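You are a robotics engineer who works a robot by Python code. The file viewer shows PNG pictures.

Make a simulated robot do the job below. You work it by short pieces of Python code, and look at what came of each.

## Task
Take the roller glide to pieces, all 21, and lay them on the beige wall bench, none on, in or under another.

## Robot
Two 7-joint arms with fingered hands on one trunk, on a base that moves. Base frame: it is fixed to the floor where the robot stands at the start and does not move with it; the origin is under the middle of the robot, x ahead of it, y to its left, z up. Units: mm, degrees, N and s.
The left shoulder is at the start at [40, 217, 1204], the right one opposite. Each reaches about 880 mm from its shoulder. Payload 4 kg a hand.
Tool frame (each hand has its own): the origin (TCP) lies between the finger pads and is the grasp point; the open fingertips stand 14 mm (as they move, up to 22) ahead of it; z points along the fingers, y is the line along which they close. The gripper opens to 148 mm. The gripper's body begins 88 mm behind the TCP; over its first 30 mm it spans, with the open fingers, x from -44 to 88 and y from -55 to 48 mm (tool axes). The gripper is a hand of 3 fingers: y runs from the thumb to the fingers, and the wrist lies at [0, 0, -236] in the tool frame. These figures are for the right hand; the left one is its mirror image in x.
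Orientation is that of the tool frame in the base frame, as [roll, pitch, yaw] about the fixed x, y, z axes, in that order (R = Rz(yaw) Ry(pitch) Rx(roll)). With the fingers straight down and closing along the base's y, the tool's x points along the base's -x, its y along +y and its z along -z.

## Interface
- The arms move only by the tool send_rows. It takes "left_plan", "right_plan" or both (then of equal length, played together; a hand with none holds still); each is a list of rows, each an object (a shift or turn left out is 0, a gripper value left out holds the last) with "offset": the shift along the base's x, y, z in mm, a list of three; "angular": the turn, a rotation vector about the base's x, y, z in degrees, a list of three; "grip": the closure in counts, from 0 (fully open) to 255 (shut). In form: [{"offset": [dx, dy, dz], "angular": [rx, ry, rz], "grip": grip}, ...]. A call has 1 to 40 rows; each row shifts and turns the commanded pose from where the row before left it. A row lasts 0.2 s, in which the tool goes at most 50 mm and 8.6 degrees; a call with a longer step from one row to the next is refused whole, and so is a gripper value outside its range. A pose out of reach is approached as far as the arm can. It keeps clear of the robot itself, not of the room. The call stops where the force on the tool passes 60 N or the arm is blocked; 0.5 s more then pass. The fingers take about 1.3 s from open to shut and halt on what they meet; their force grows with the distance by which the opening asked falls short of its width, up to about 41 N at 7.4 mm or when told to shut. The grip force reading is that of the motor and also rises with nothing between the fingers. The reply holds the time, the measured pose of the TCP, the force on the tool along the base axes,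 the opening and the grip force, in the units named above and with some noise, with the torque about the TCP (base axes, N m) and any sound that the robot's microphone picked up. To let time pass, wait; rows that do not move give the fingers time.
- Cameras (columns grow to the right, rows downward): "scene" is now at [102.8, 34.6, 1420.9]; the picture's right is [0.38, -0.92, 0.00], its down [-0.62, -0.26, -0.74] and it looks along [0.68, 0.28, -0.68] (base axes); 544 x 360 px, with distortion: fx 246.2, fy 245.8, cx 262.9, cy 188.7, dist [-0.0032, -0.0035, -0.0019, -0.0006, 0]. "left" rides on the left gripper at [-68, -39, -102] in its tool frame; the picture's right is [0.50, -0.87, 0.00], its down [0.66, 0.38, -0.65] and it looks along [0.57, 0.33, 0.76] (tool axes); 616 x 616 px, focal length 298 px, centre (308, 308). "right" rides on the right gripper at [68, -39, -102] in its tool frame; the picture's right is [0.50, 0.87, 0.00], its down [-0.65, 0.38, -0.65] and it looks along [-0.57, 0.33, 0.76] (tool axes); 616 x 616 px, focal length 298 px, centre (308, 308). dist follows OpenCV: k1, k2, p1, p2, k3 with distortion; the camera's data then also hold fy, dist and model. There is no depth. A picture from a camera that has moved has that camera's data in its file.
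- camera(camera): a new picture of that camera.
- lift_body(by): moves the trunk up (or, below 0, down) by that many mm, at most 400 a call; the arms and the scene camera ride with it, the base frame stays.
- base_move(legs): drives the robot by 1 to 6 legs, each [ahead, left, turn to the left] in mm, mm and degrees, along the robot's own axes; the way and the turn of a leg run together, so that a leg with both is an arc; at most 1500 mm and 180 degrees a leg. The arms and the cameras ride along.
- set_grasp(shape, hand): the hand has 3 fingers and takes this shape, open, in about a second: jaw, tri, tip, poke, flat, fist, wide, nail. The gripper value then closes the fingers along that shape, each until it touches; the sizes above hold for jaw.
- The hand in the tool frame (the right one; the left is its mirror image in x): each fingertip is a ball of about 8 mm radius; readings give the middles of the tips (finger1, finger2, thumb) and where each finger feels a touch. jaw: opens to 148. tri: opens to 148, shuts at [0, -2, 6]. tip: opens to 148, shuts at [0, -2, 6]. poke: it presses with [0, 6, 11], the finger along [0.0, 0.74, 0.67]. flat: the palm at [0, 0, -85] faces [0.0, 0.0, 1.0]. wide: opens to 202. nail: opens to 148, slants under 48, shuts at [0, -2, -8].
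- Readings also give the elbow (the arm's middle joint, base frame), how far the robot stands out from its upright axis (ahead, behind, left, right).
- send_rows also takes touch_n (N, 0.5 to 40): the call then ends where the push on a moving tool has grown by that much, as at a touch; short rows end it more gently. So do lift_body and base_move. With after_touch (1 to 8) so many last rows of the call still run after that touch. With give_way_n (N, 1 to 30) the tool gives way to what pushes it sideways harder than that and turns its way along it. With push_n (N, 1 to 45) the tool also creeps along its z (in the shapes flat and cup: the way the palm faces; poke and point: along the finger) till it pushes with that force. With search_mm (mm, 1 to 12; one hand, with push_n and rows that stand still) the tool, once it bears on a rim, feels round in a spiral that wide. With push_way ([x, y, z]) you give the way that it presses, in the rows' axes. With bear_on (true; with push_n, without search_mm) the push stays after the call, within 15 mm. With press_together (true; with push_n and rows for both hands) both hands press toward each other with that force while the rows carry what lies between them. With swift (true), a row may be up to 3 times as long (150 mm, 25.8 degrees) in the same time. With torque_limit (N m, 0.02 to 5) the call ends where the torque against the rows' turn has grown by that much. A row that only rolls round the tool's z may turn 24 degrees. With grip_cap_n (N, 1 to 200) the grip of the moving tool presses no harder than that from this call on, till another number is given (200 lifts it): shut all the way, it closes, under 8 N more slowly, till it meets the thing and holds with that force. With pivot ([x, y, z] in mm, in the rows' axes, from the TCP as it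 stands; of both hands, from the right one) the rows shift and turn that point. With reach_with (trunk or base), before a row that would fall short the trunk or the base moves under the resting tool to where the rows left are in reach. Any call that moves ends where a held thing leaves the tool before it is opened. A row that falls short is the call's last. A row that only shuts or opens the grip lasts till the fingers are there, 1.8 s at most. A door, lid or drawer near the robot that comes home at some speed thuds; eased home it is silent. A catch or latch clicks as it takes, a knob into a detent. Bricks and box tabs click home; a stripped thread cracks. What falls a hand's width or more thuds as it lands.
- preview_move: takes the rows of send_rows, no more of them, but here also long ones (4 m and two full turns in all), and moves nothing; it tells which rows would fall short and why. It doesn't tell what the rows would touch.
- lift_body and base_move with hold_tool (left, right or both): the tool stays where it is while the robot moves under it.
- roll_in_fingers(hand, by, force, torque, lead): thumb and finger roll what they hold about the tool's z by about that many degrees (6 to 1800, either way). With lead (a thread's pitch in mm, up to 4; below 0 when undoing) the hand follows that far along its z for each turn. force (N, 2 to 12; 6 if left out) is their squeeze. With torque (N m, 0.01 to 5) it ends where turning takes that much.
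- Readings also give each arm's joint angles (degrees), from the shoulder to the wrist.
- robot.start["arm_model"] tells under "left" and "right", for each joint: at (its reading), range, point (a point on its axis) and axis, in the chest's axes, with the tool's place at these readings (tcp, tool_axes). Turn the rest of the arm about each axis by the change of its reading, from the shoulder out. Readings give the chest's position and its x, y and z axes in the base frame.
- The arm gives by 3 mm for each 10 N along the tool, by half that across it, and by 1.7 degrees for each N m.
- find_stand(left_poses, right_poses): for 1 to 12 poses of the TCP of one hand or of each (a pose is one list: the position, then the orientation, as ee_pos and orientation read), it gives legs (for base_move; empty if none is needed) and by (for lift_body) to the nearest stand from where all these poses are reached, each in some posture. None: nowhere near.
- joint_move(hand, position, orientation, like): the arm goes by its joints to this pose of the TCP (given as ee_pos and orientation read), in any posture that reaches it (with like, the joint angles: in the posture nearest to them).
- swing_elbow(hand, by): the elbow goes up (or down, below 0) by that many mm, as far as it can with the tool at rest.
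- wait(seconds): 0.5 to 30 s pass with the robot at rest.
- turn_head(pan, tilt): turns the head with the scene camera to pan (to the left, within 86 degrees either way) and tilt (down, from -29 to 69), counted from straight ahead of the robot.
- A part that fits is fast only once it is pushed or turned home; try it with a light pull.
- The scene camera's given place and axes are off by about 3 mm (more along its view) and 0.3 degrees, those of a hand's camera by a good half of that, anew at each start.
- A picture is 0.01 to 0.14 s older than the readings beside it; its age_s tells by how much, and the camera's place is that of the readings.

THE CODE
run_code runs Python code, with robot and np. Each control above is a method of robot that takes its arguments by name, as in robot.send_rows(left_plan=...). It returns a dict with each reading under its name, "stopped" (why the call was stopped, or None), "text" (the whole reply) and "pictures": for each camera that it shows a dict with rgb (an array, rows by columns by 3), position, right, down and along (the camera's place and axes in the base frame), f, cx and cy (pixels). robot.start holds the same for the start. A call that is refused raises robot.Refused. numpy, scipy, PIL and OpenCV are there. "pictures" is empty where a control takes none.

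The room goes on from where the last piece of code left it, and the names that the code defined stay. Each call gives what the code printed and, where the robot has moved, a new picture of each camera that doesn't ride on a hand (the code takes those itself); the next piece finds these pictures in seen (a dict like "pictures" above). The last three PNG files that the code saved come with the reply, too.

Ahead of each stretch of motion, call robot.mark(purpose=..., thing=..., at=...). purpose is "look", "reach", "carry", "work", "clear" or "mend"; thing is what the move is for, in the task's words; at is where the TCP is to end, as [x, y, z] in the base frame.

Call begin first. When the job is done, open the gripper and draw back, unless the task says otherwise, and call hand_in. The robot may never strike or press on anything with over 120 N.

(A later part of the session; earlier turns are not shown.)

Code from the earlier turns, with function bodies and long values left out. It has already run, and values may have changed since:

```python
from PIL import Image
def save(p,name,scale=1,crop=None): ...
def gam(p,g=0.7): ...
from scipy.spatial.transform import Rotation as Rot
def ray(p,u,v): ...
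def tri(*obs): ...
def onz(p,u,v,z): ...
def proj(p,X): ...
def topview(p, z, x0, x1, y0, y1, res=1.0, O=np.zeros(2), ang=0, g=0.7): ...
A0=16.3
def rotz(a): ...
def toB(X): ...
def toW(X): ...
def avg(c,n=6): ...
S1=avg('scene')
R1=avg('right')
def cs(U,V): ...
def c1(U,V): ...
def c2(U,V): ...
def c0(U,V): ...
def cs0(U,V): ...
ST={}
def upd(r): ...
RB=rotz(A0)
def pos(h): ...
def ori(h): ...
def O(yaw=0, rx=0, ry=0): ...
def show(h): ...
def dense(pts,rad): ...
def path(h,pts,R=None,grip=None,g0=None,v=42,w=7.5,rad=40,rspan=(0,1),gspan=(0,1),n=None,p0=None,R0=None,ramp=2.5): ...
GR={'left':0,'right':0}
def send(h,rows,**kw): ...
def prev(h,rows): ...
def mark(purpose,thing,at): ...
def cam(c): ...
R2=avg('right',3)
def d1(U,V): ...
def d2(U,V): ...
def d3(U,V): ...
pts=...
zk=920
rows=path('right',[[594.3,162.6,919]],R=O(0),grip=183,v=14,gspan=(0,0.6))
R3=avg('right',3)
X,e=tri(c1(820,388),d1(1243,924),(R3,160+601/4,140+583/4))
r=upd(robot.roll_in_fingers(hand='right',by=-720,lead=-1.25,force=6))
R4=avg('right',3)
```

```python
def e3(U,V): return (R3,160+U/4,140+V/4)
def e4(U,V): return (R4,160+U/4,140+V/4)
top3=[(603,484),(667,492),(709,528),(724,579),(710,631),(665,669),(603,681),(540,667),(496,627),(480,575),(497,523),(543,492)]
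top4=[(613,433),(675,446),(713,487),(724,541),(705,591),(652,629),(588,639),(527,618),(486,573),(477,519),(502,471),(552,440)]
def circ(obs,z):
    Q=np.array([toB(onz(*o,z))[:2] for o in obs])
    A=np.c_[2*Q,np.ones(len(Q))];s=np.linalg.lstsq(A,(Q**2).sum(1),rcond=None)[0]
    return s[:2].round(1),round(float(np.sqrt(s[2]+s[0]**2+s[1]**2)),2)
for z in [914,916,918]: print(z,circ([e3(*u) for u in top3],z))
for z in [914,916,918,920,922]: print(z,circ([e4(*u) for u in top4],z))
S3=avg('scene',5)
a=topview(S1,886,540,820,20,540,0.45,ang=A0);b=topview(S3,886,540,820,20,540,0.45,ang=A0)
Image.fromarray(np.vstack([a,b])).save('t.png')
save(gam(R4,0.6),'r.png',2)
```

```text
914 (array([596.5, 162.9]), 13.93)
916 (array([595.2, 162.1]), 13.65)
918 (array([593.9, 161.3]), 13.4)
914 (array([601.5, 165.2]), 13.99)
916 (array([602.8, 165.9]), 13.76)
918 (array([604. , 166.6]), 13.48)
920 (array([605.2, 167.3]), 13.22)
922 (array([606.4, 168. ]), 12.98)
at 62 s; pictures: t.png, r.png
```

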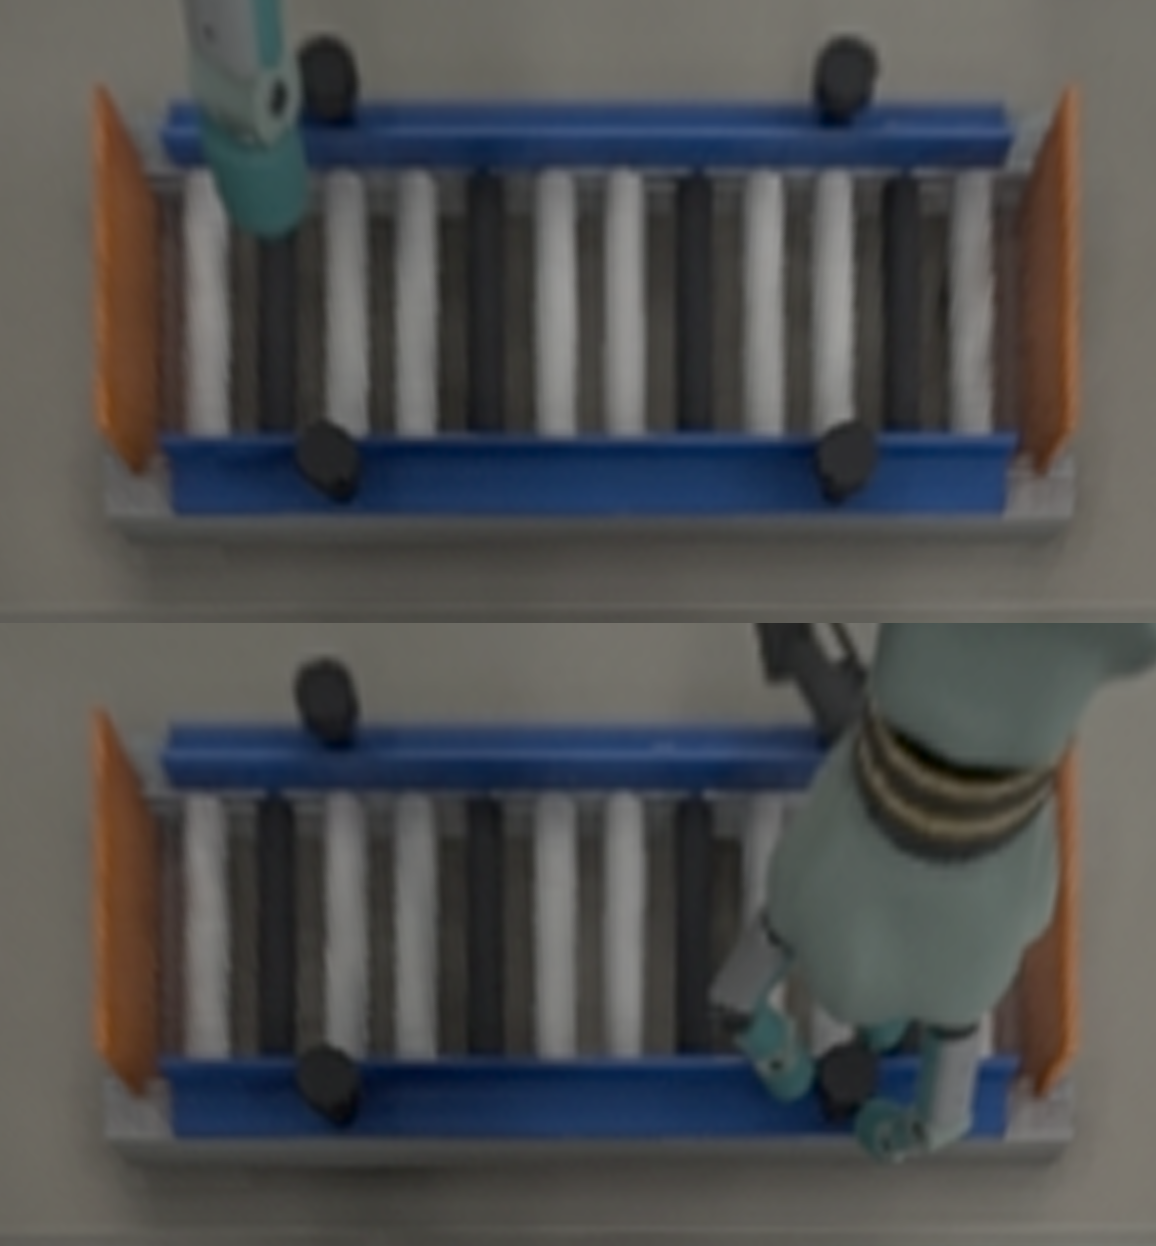

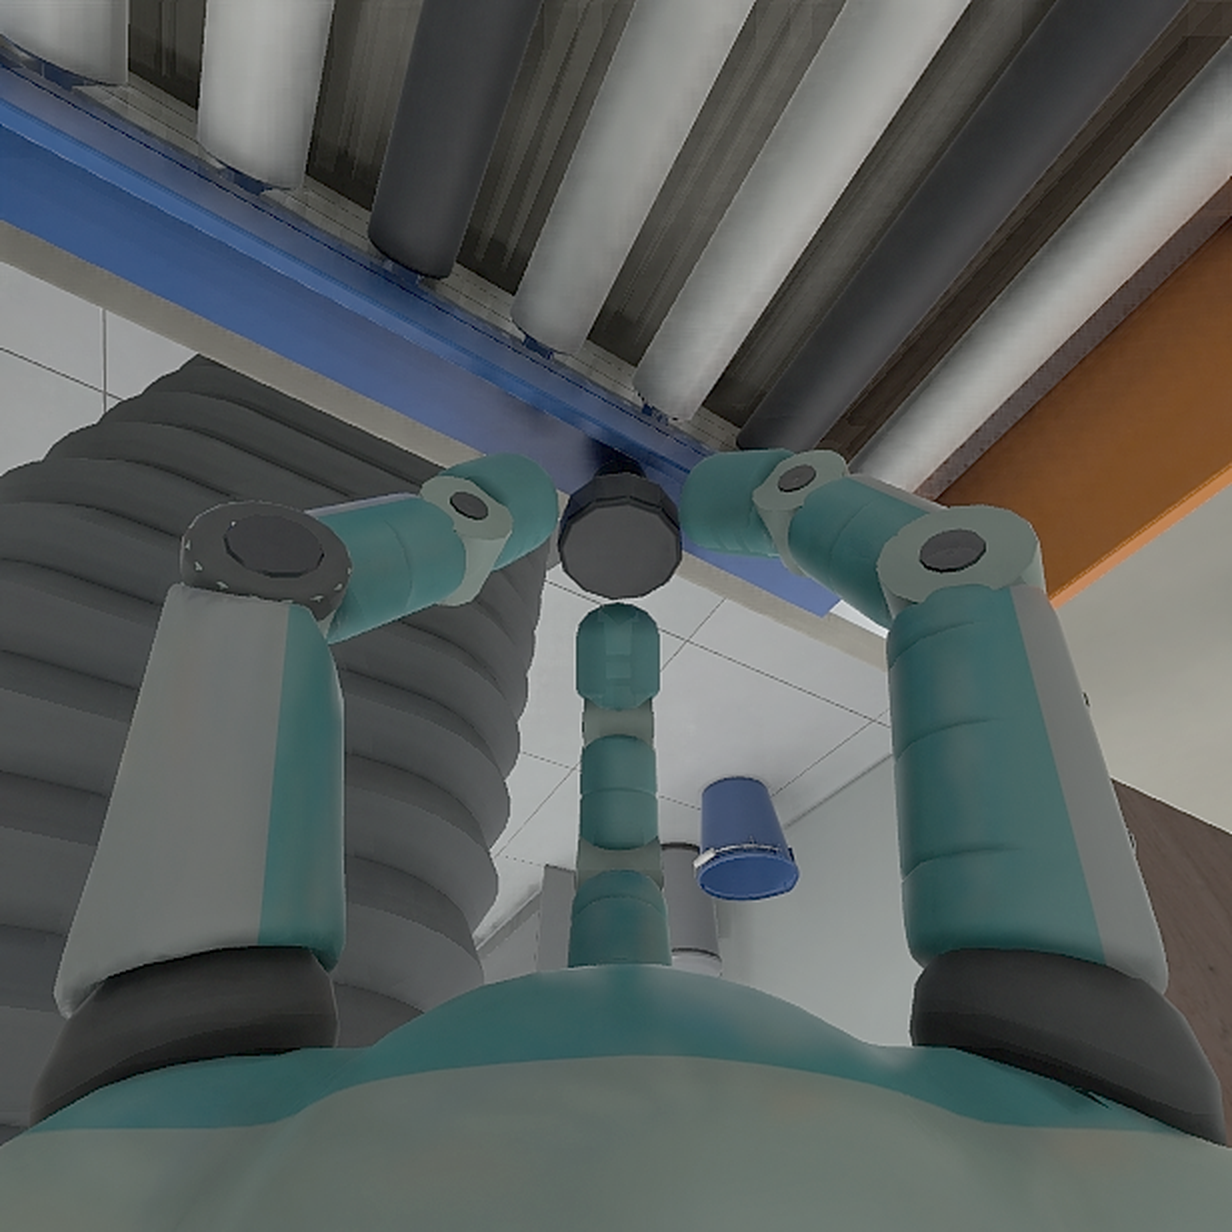

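```python
from PIL import ImageDraw
def overlay(p,items,name,scale,crop,g=0.6):
    im=Image.fromarray(gam(p,g)['rgb']).crop(crop); im=im.resize((im.width*scale,im.height*scale),Image.LANCZOS); d=ImageDraw.Draw(im)
    for pts,col in items:
        uv=(proj(p,[toW(x) for x in pts])-np.array(crop[:2]))*scale
        if len(uv)==1: d.ellipse([*(uv[0]-2),*(uv[0]+2)],fill=col)
        else: d.line([tuple(u) for u in uv],fill=col,width=1)
    im.save(name); return im
def sphere(p,c,r):
    v=np.array(c)-RB.T@np.array(p['position']);v/=np.linalg.norm(v);a=np.cross(v,[0,0,1]);a/=np.linalg.norm(a);b=np.cross(v,a)
    return [c+r*(np.cos(t)*a+np.sin(t)*b) for t in np.linspace(0,2*np.pi,30)]
def tipsB(h): return [pos(h)+ori(h)@np.array(t) for t in ST[h+'_fingertips']]
it=[(sphere(R4,t,8),'red') for t in tipsB('right')]+[([pos('right')],'yellow')]
overlay(R4,it,'r.png',7,(220,190,400,370))
print(ori('right').T@(RB.T@R4['position']-pos('right')))
print([ (ori('right').T@RB.T@R4[k]).round(4) for k in ['right','down','along']])
for p in [R1,R2,R3,R4]: print(toB(p['position']),(RB.T@p['along']).round(4),(RB.T@p['right']).round(4))
```

```text
[  68.31757664  -39.92218456 -103.02105562]
[array([0.4991, 0.8666, 0.0025]), array([-0.6544,  0.3787, -0.6544]), array([-0.568 ,  0.325 ,  0.7561])]
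[ 529.5  260.  1259.6] [ 0.5655  0.3231 -0.7589] [-0.4969  0.8677 -0.0009]
[ 526.8  124.9 1069.4] [ 0.5663  0.3248 -0.7574] [-4.980e-01  8.672e-01 -4.000e-04]
[ 528.2  121.4 1022.1] [ 0.5603  0.3284 -0.7604] [-5.052e-01  8.630e-01  3.000e-04]
[ 668.4  203.6 1023.5] [-0.5771 -0.323  -0.7501] [ 0.496  -0.8683 -0.0077]
at 62 s; pictures: r.png
```

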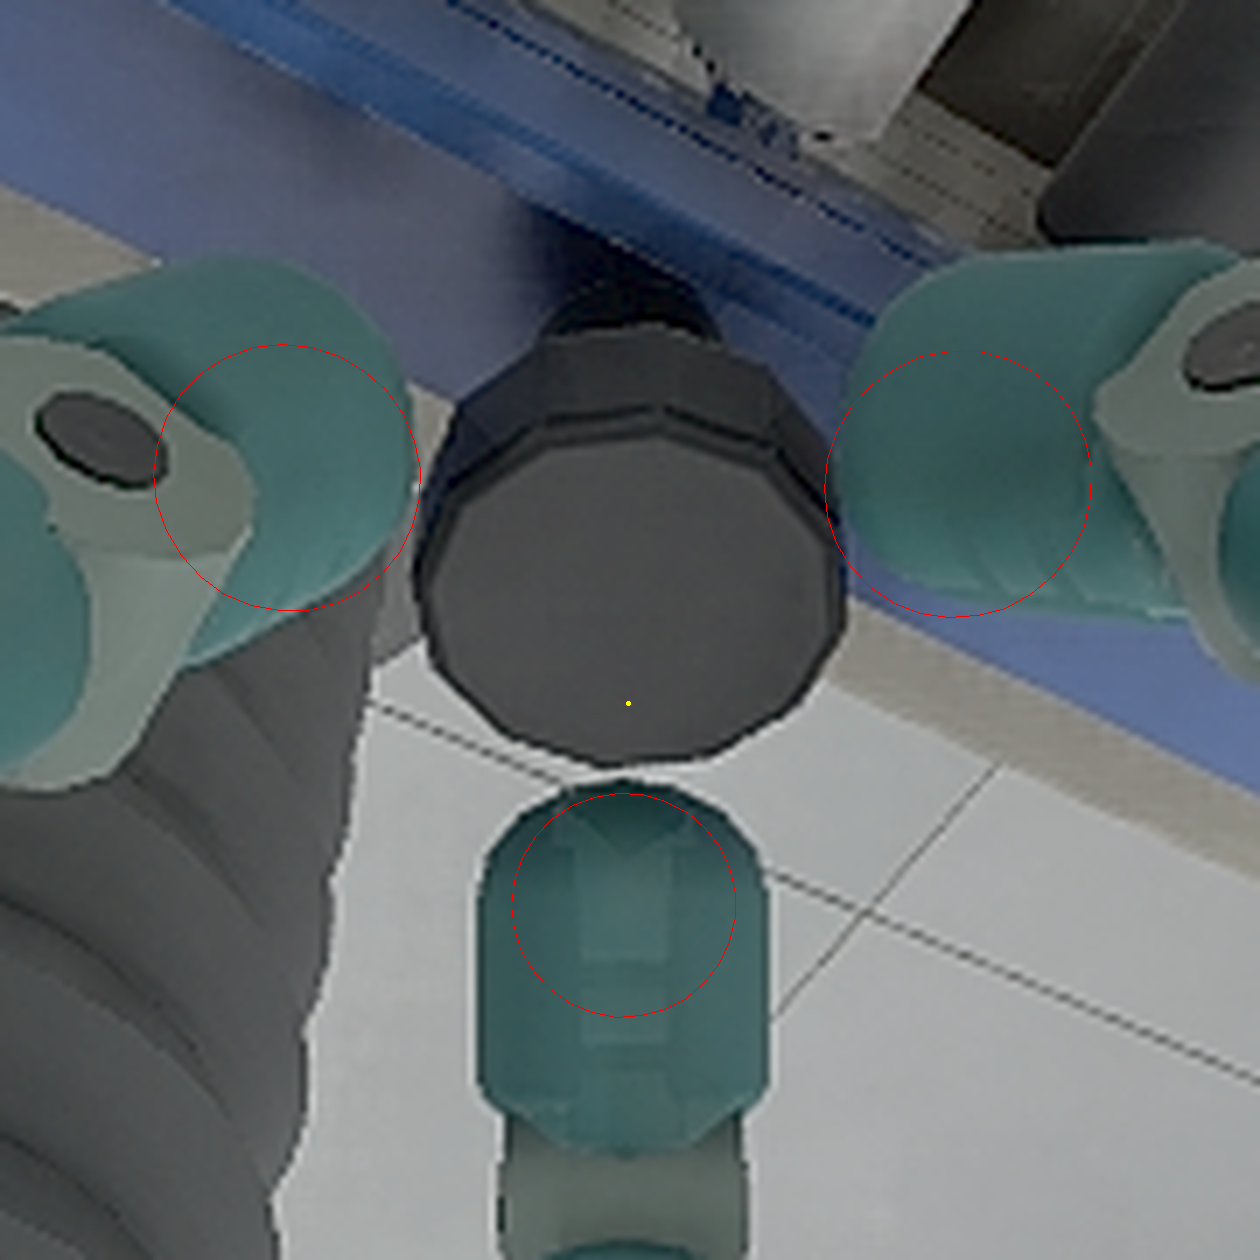

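```python
save(gam(R4,0.6),'r1.png',6,(280,120,500,340))
save(gam(R3,0.6),'r2.png',6,(60,80,290,290))
save(gam(R3,0.6),'r3.png',2)
```

```text
at 62 s; pictures: r1.png, r2.png, r3.png
```

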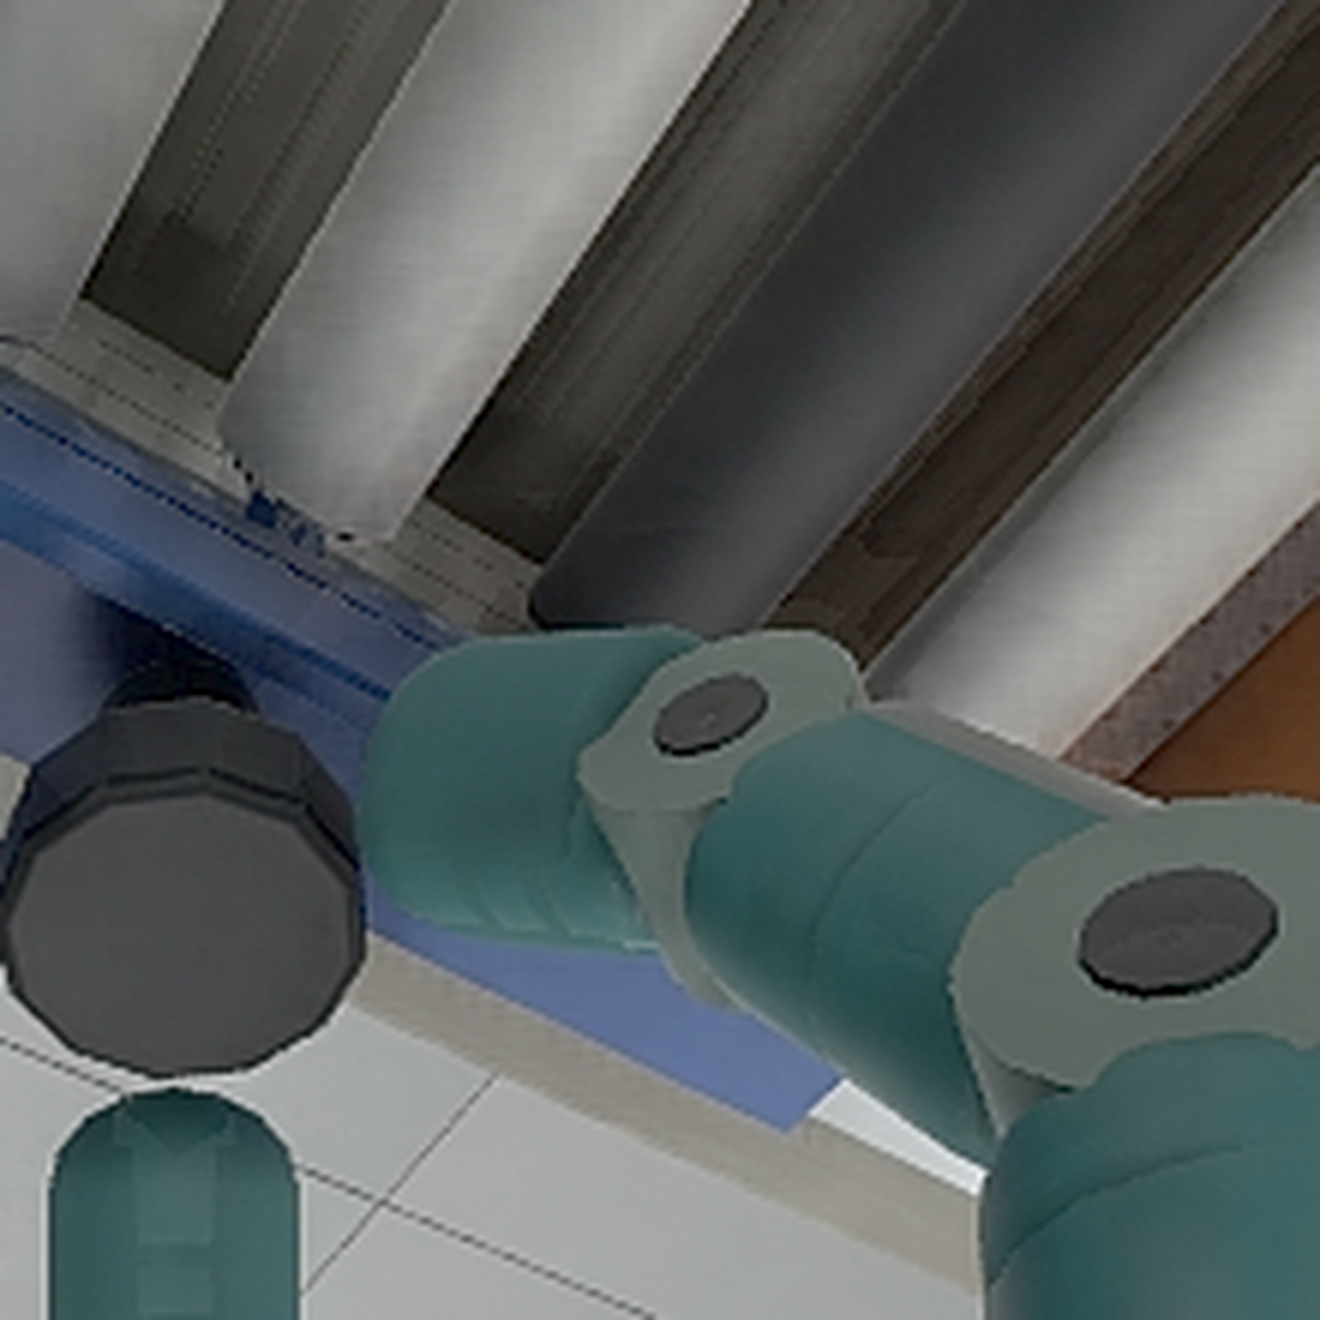

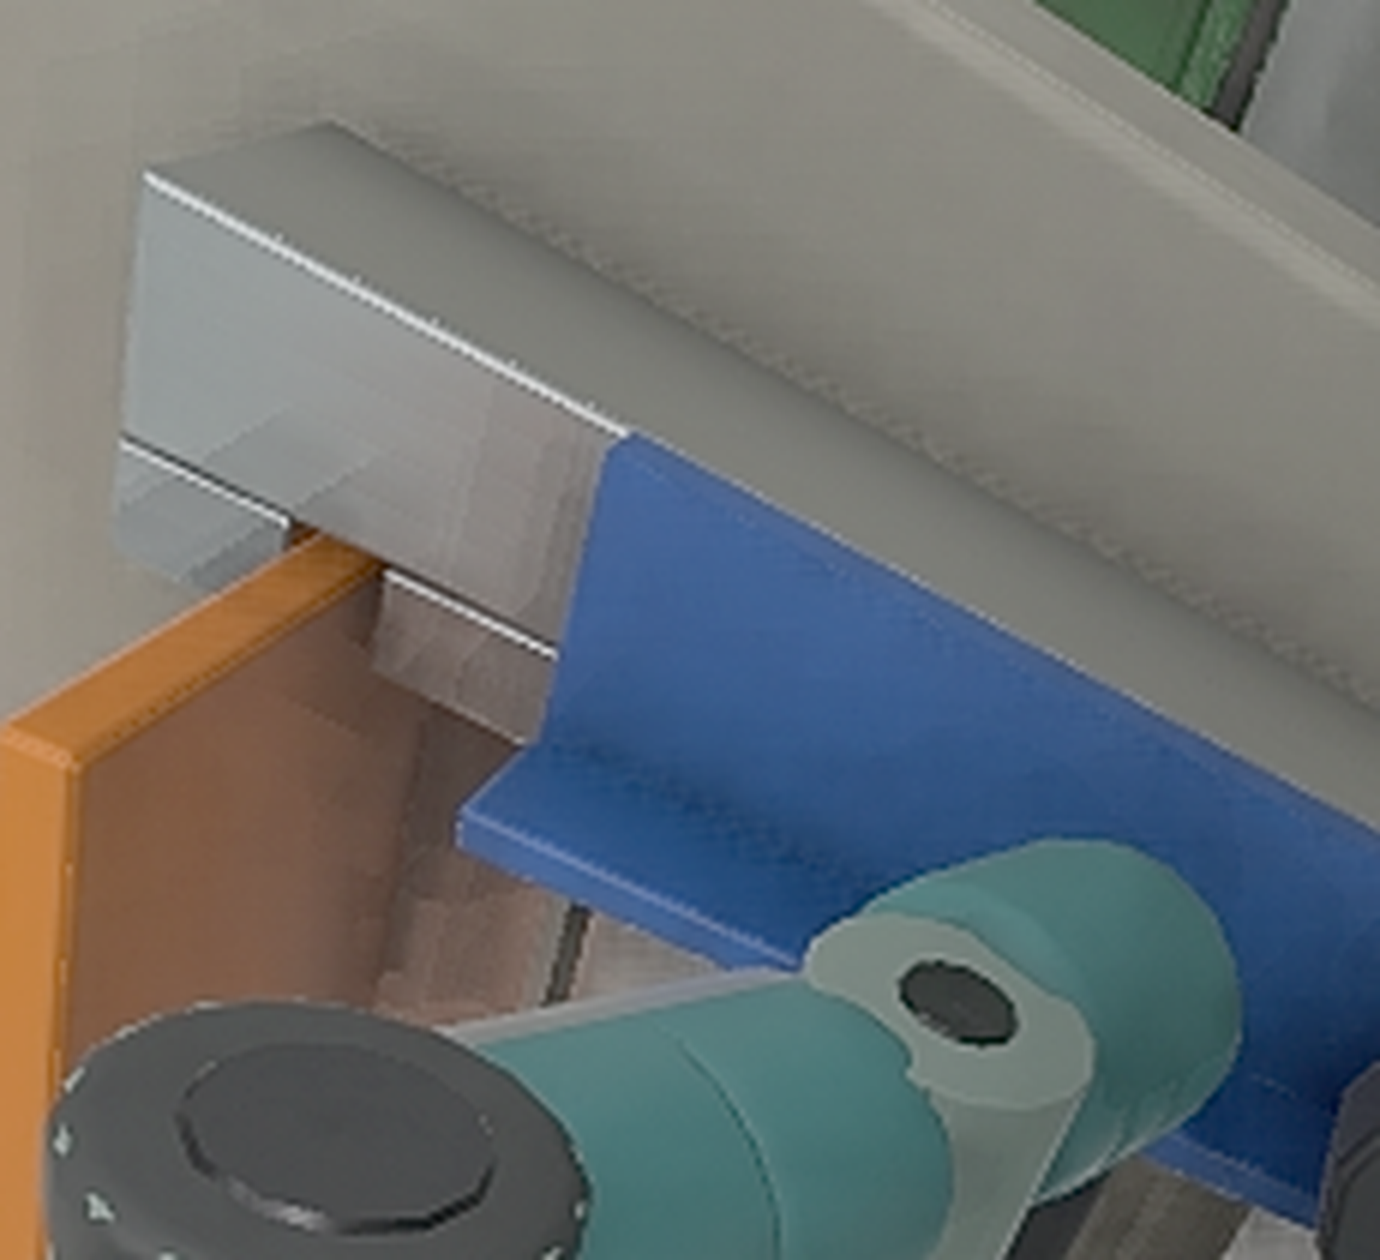

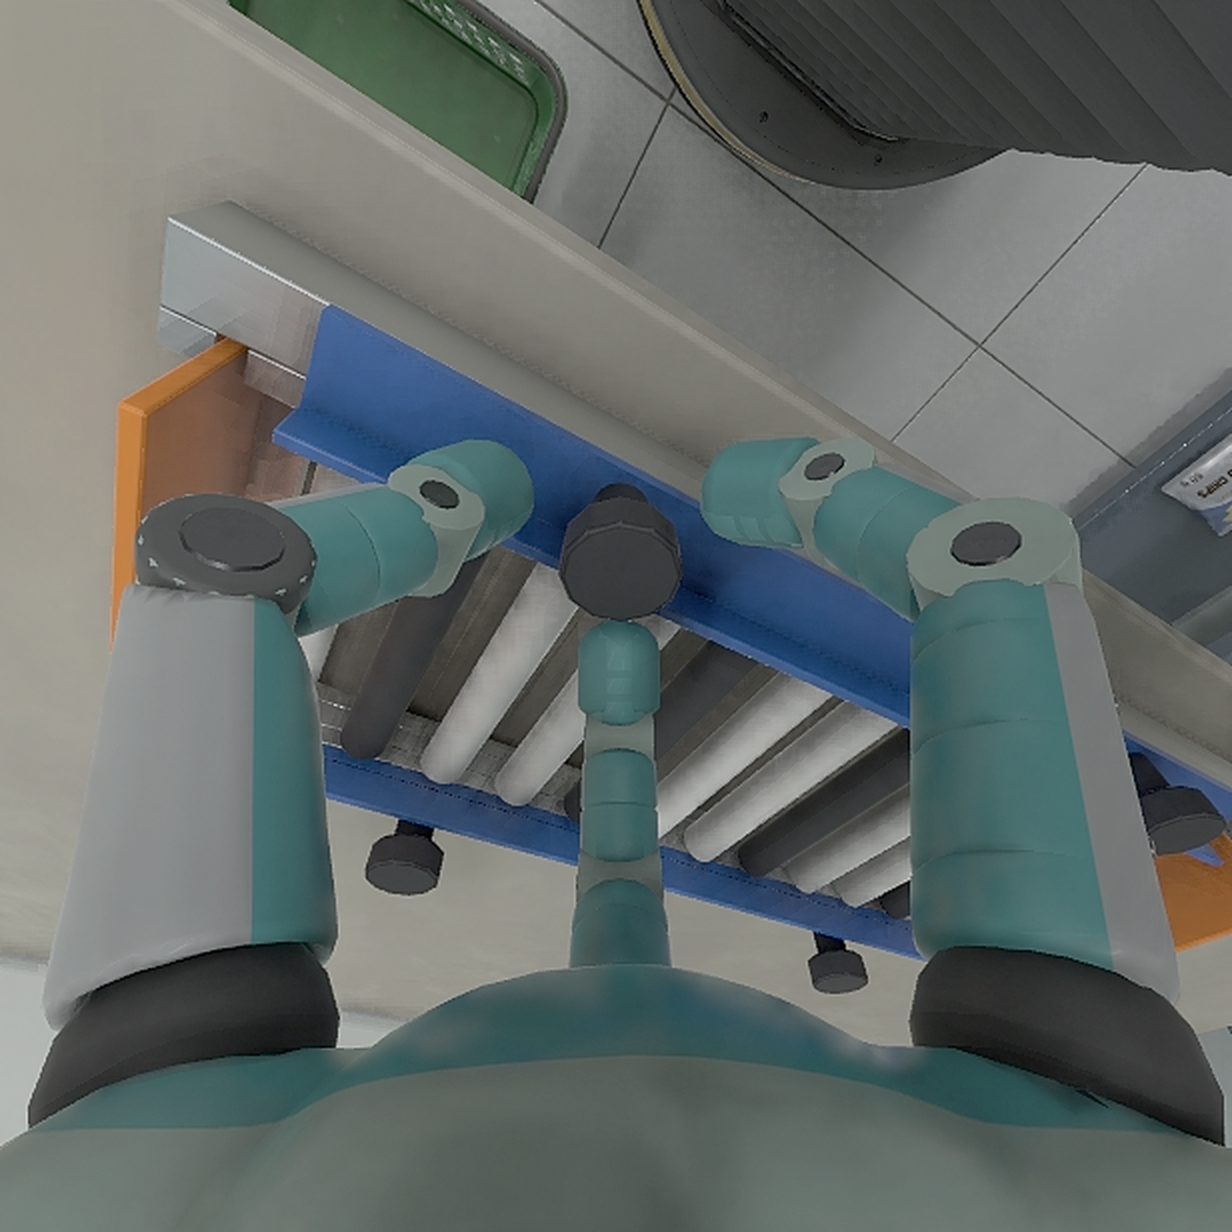

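```python
from scipy.optimize import least_squares
def f3(U,V): return (R3,60+U/6,80+V/6)
def f4(U,V): return (R4,280+U/6,120+V/6)
def adj(p,m):
    q=dict(p); M=np.stack([p['right'],p['down'],p['along']],1); U,_,Vt=np.linalg.svd(M); M=U@Vt
    q['position']=np.array(p['position'])+M@m[:3]; M2=M@Rot.from_rotvec(m[3:6],degrees=True).as_matrix()
    q['right'],q['down'],q['along']=M2.T; return q
PT={'A':[d1(548,312),f3(608,455),f4(790,1133)],
'B':[d1(207,97),f3(148,175),cs(1343,514)],'C':[d1(318,66),f3(330,122)],
'slot':[c1(262,66),d1(366,413),f3(388,573)],
'lipin':[c1(295,185),d1(432,625),f3(458,848)],
'lipout':[c1(297,165),d1(438,597),f3(465,812)],
'lipfoot':[c1(348,155),d1(487,546),f3(540,742)],
'plout':[c1(66,20),d1(125,500),f3(0,728)],
'plin':[c1(100,35),d1(182,530),f3(78,770)],
'kNR':[c1(820,388),d1(1243,924),e3(601,583),cs(1035,442)],
'kFR':[c1(622,1310),d2(604,658),(R3,403/2,876/2),cs(988,70)],
'kFL':[c2(392,897),d3(546,732),(R3,839/2,981/2),cs(415,70)],
'kNL':[c2(812,298),(R3,1183/2,830/2),cs(352,442)],
'plLnear':[cs(70,412),c2(1148,568),(R2,1200/2,799/2)],
'plLfar':[cs(160,88),c2(738,1020)],
}
SIL=[(2,f4(448,0)),(2,f4(240,375)),(2,f4(750,0)),(2,f4(435,485)),(3,f4(225,0)),(3,f4(85,290)),(0,f4(1318,170)),(0,f4(880,675)),(0,f4(1318,500)),(0,f4(1060,760)),
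(2,d2(820,0)),(2,d2(680,265)),(2,d2(995,0)),(2,d2(850,260)),(3,d2(1130,0)),(3,d2(925,305)),(3,d2(1318,0)),(3,d2(1070,345)),
(0,c1(397,270)),(0,c1(345,860)),(0,c1(528,335)),(0,c1(452,925)),(2,c1(808,505)),(2,c1(680,1110)),(2,c1(918,565)),(2,c1(780,1130)),(3,c1(992,615)),(3,c1(833,1180)),(3,c1(1092,680)),(3,c1(920,1215)),
(11,c2(912,455)),(11,c2(630,825)),(11,c2(982,492)),(11,c2(700,845)),(9,c2(680,312)),(9,c2(415,725)),(9,c2(757,352)),(9,c2(490,735)),(6,c2(275,70)),(6,c2(55,555)),(6,c2(358,120)),(6,c2(140,548)),
(5,(R4,206/2,0)),(5,(R4,199/2,125/2)),(5,(R4,333/2,0)),(5,(R4,306/2,170/2)),(6,(R4,130/2,0)),(6,(R4,130/2,65/2))]
views=[R1,R2,R3,R4,S1]; names=list(PT)
X0=np.array([tri(*PT[n])[0] for n in names])
def res(x,ret=False):
    m=x[:6];ms=x[6:12];pv=x[12:42].reshape(5,6);rl=x[42:47];X=x[47:].reshape(-1,3)
    V={id(p):adj(p,(ms if p is S1 else m)+pv[i]) for i,p in enumerate(views)}
    r=list(m/[1.7,1.7,2.5,.17,.17,.17])+list(ms/[3,3,4,.3,.3,.3])+list((pv/[.4,.4,.4,.08,.08,.08]).ravel())
    for n,Xi in zip(names,X):
        for p,u,v in PT[n]: r+=list((proj(V[id(p)],Xi)[0]-[u,v])/0.5)
    y0,pitch,z,rad,ang=rl
    ax=toW([np.cos(np.radians(ang)),np.sin(np.radians(ang)),0])
    for i,(p,u,v) in SIL:
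        o,d=ray(V[id(p)],u,v);c=toW([678,y0+pitch*i,z]);n=np.cross(d,ax);n/=np.linalg.norm(n)
        r.append((abs((c-o)@n)-rad)/(np.linalg.norm(np.cross(c-o,ax))/298*0.5))
    return np.array(r)
x0=np.r_[np.zeros(42),104,31,880,9,0,X0.ravel()]
s=least_squares(res,x0,loss='soft_l1');x=s.x
cov=np.linalg.inv(s.jac.T@s.jac);sd=np.sqrt(np.diag(cov))
print('cost',s.cost,len(s.fun));print('mount',x[:6].round(2),sd[:6].round(2));print('scene',x[6:12].round(2));print(x[12:42].reshape(5,6).round(2));print('rollers',x[42:47].round(2),sd[42:47].round(2))
for n,Xi in zip(names,x[47:].reshape(-1,3)): print(n,toB(Xi))
MR=x[:6].copy();MS=x[6:12]+x[36:42]
R3a=adj(R3,MR+x[24:30]);R4a=adj(R4,MR+x[30:36])
for z in [912,914,916]: print(z,circ([(R3a,160+u/4,140+v/4) for u,v in top3],z),circ([(R4a,160+u/4,140+v/4) for u,v in top4],z))
```

```text
cost 27.671551736932486 182
mount [-0.38  1.06  4.01 -0.06  0.02  0.12] [0.57 1.79 2.15 0.13 0.14 0.15]
scene [-0.77  1.09 -3.64 -0.02 -0.15 -0.27]
[[ 0.06 -0.03  0.16 -0.02  0.05  0.04]
 [-0.82  0.04 -0.67  0.03 -0.04 -0.05]
 [ 0.39  0.1   0.17 -0.03  0.02  0.02]
 [ 0.   -0.05  0.09  0.01 -0.02  0.01]
 [-0.01  0.02 -0.03 -0.   -0.01 -0.01]]
rollers [1.0062e+02 3.2120e+01 8.7290e+02 9.0100e+00 7.2000e-01] [0.5  0.09 2.8  0.07 0.22]
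A [590.3  87.  883.3]
B [589.5  56.7 880.7]
C [589.4  56.3 855.7]
slot [607.8  74.  881. ]
lipin [615.8  87.6 898.2]
lipout [613.4  87.2 897.1]
lipfoot [611.3  88.2 887.4]
plout [608.9  68.4 916.1]
plin [607.9  73.5 918.2]
kNR [598.5 164.  912.6]
kFR [763.5 165.5 912.2]
kFL [762.  387.8 912.3]
kNL [596.8 387.7 912.4]
plLnear [607.7 482.6 913.6]
plLfar [752.1 485.  911.7]
912 (array([599.4, 164.7]), 13.89) (array([598.5, 163.9]), 13.94)
914 (array([598.2, 164. ]), 13.64) (array([599.7, 164.6]), 13.71)
916 (array([596.9, 163.2]), 13.37) (array([600.9, 165.3]), 13.43)
at 62 s; pictures: none, as the robot has not moved
```

```python
mark('work','near right knob',[598.7,164,918])
send('right',path('right',[[598.7,164,915]],v=4),touch_n=4); show('right')
R5=adj(avg('right',3),MR)
r=upd(robot.roll_in_fingers(hand='right',by=-720,lead=-1.0,force=6))
print(r['text'].split('head pan')[1])
show('right')
R6=adj(avg('right',3),MR)
save(gam(R5,0.6),'r1.png',7,(220,190,400,370))
save(gam(R6,0.6),'r2.png',7,(220,190,400,370))
```

```text
right pos [599.4 163.  913.9] yaw,rx,ry [179.8   0.    0.6] F [ 0.6 -0.6  0. ] M [0.01 0.01 0.05] gap 30.9 gf 0.0 stopped None t 62.4
   tips [[20.3, 11.3, 6.2], [-19.7, 11.1, 5.9], [0.3, -24.0, 6.4]] q [98.4, 26.5, -111.4, 123.2, -117.2, 84.2, -18.6] elbow [ 593.5 -101.4 1246.2]
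, tilt: [-0.1, 50.1]
fingers rolled: -720.0
strokes: 6
right pos [600.5 164.2 914.3] yaw,rx,ry [179.3   0.4   0.8] F [-0.1  0.1 -0.5] M [ 0.    0.01 -0.02] gap 32.6 gf 0.0 stopped None t 123.7
   tips [[22.4, 12.5, 6.1], [-22.5, 12.4, 5.8], [0.1, -24.5, 6.6]] q [95.1, 28.1, -107.1, 123.4, -120.0, 88.8, -20.5] elbow [ 592.6 -109.  1229.8]
    ['fingers rolled: -720.0']
at 124 s; pictures: scene, r1.png, r2.png
```

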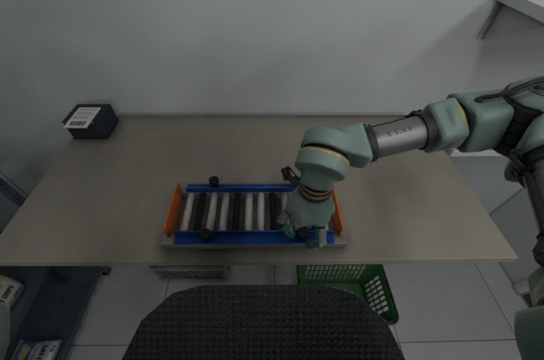

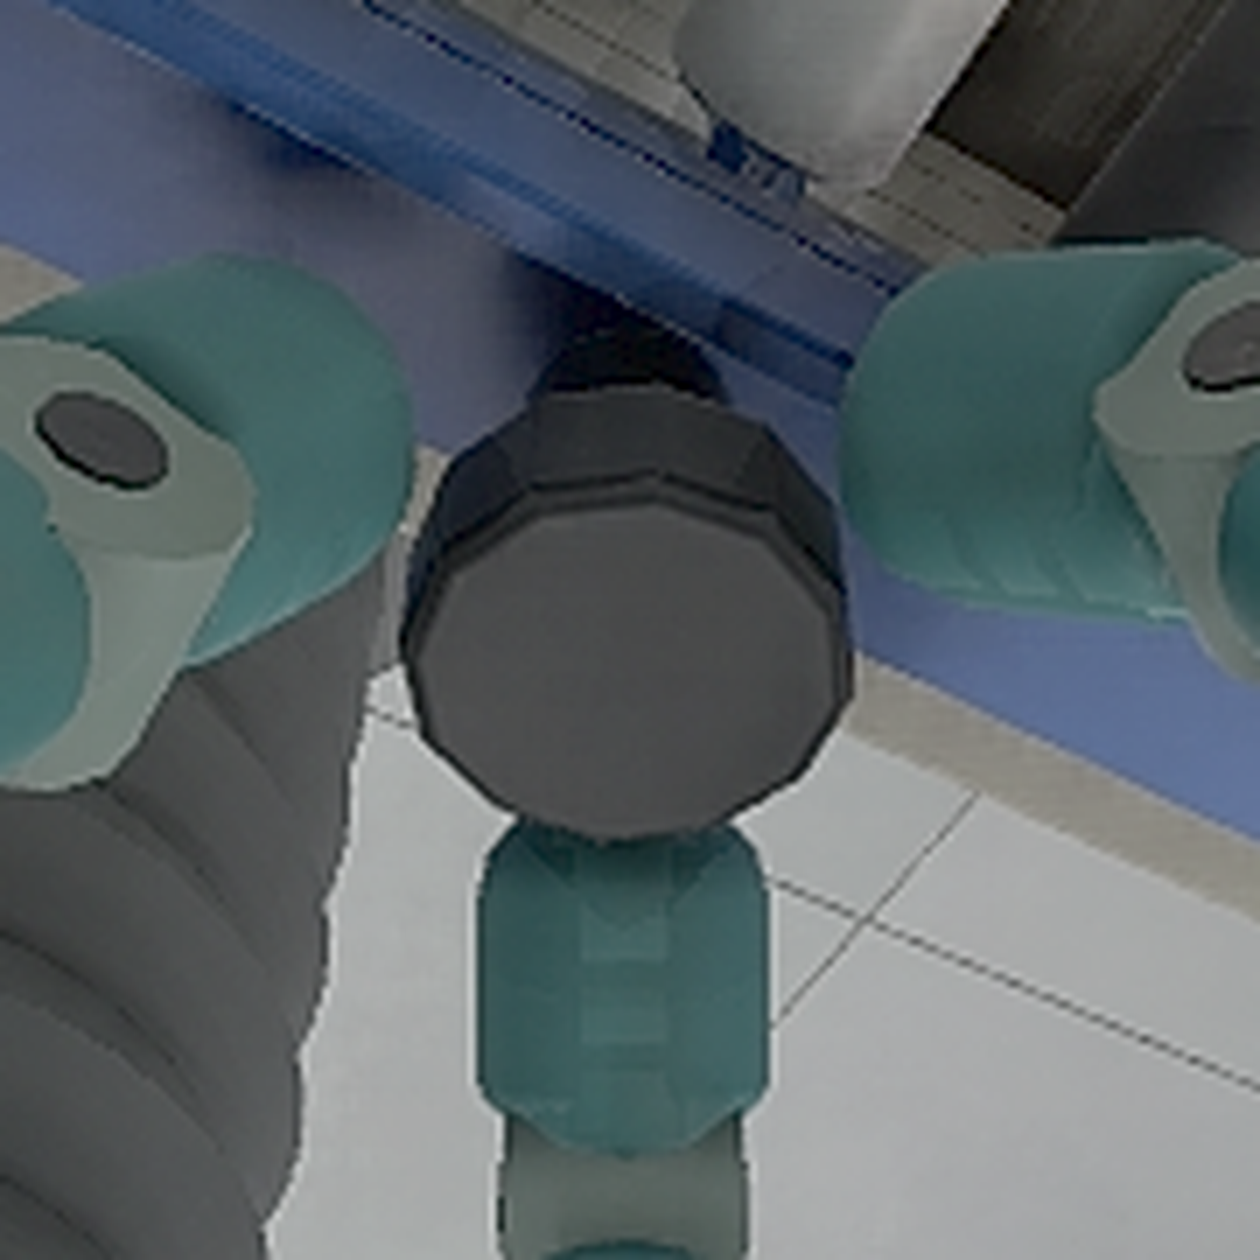

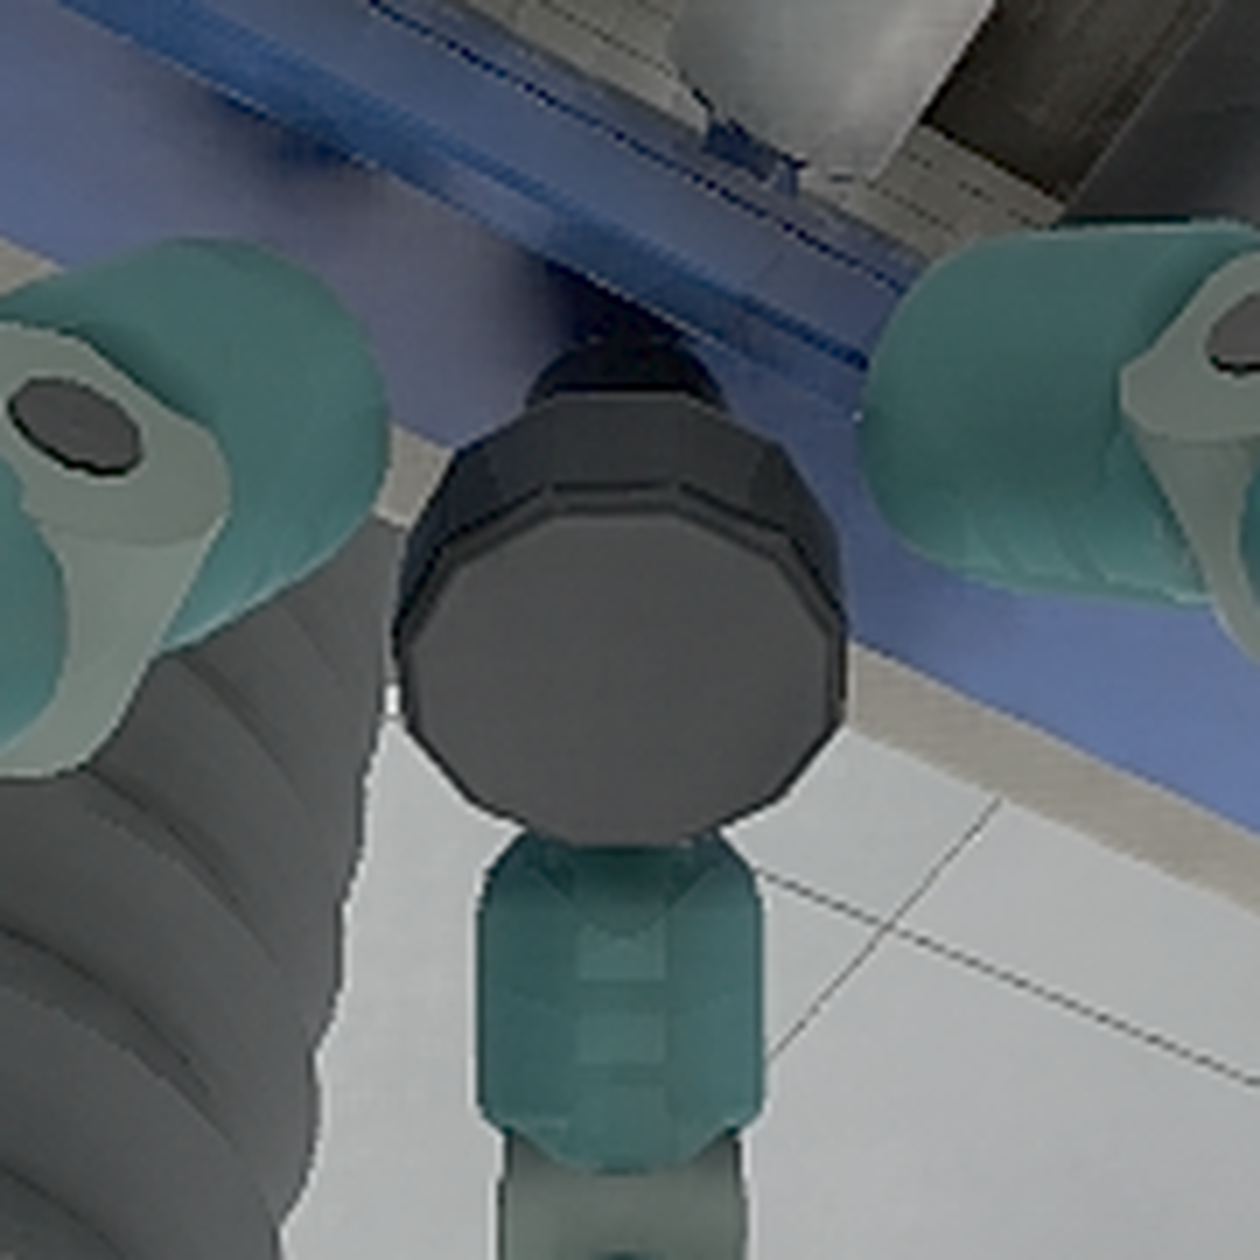

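```python
r=upd(robot.roll_in_fingers(hand='right',by=-1800,lead=-1.0,force=6))
print(r['stopped'],r['text'].split('head pan')[1])
show('right')
R7=adj(avg('right',3),MR)
save(gam(R7,0.6),'r2.png',5,(190,160,430,400))
```

```text
it has come off its thread and is still held , tilt: [-0.1, 50.1]
fingers rolled: -140.0
strokes: 2
stopped: it has come off its thread and is still held
right pos [598.7 162.7 919. ] yaw,rx,ry [-40.6   0.8   0.8] F [ 0.6 -0.6 -1.1] M [ 0.   -0.02 -0.01] gap 22.5 gf 6.2 stopped it has come off its thread and is still held t 132.9
   tips [[17.3, 9.9, 5.9], [-17.7, 9.7, 6.2], [-0.3, -19.7, 6.9]] q [108.1, 22.9, -122.9, 123.5, -107.9, 69.3, -153.4] elbow [ 590.4  -84.5 1296.8]
    ['right_touch: [[11.7, 7.6, 7.4], [-12.1, 6.4, 6.1], [-0.1, -14.5, 6.5]]', 'fingers rolled: -140.0', 'stopped: it has come off its thread and is still held']
at 133 s; pictures: scene, r2.png
```

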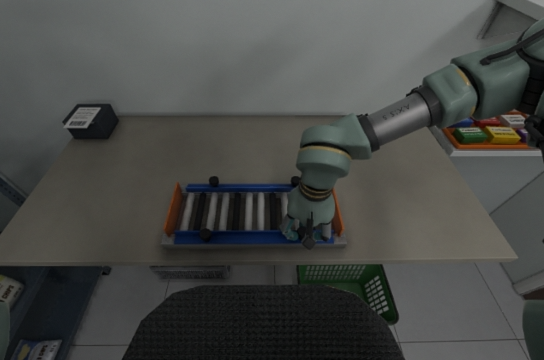

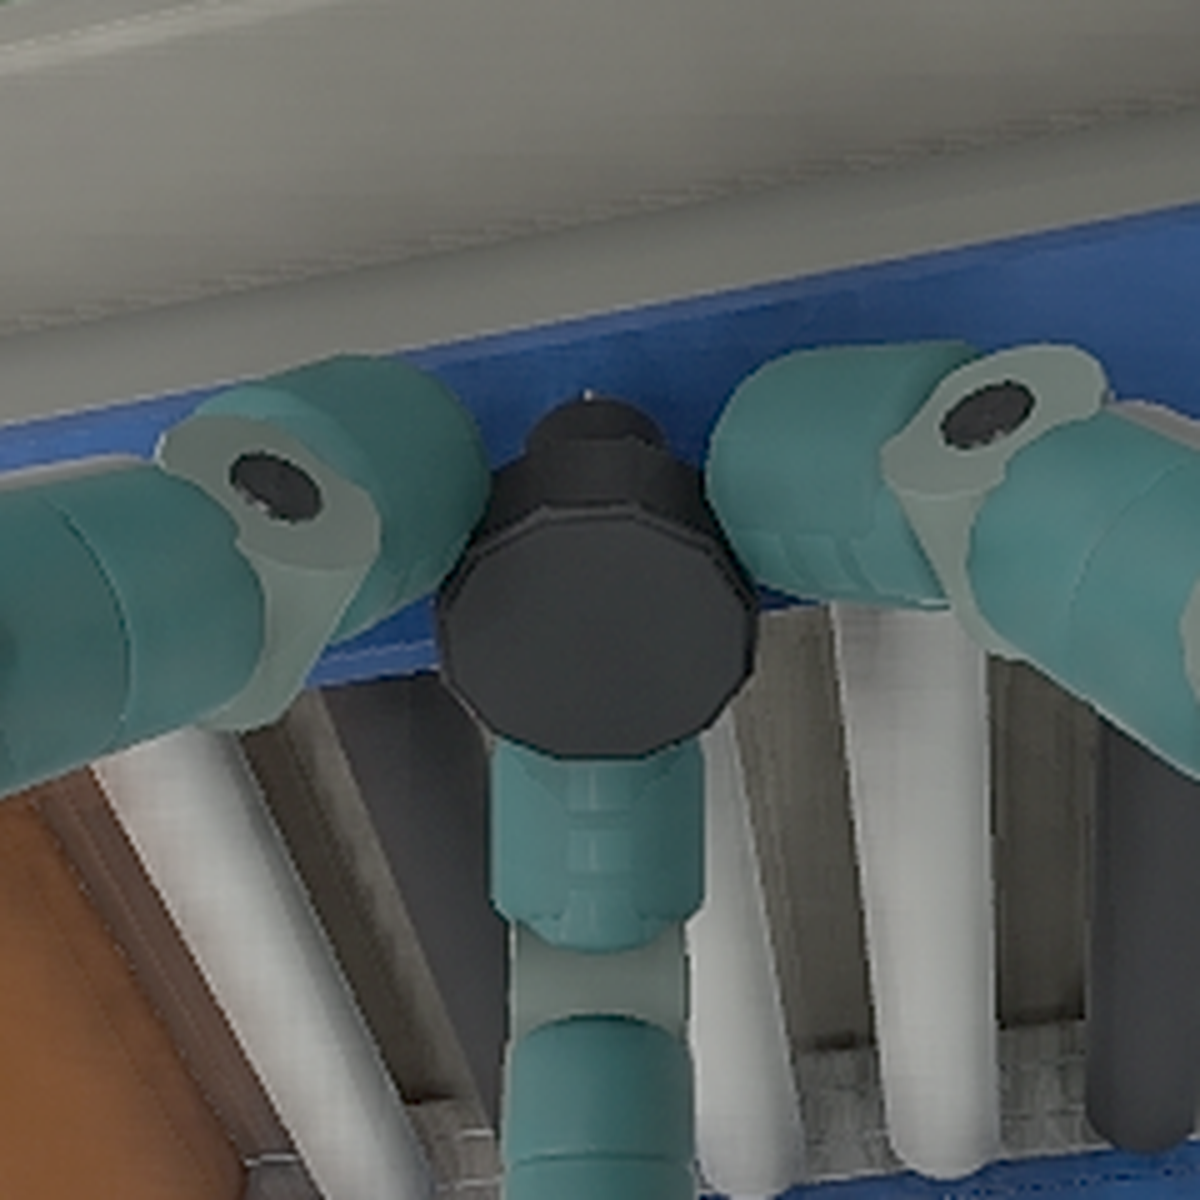

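```python
GR['right']=255
p=pos('right')
mark('carry','near right knob',[900,0,885])
Rk=O(-150,ry=-45)
rows=path('right',[p+[0,0,22]],v=8,ramp=1.5)
rows2=path('right',[[p[0],p[1],985],[860,20,965],[900,0,900]],R=Rk,p0=p+[0,0,22],rspan=(0.08,0.95),rad=70)
prev('right',rows+rows2); print(len(rows),len(rows2))
send('right',rows,touch_n=5); show('right')
save(gam(cam('right'),0.6),'r2.png',5,(190,160,430,400))
```

```text
every row is in reach
right fingertips at the last pose, as now bent (base frame): [[882.0, 258.0, 910.0], [867.0, 236.0, 889.0], [857.0, 268.0, 889.0]]
4 20
right pos [599.2 162.4 941.3] yaw,rx,ry [-40.6   0.7   0.8] F [-0.  -0.5  0. ] M [0.03 0.   0.02] gap 23.0 gf 29.4 stopped None t 134.3
   tips [[16.3, 9.3, 5.1], [-15.5, 10.4, 5.2], [-0.2, -17.3, 4.8]] q [110.8, 23.6, -121.4, 124.0, -104.7, 70.9, -155.6] elbow [ 584.4  -82.7 1313. ]
    ['right_touch: [[11.9, 6.8, 5.7], [-11.9, 8.1, 4.7], [-0.7, -12.9, 4.4]]']
at 134 s; pictures: scene, r2.png
```

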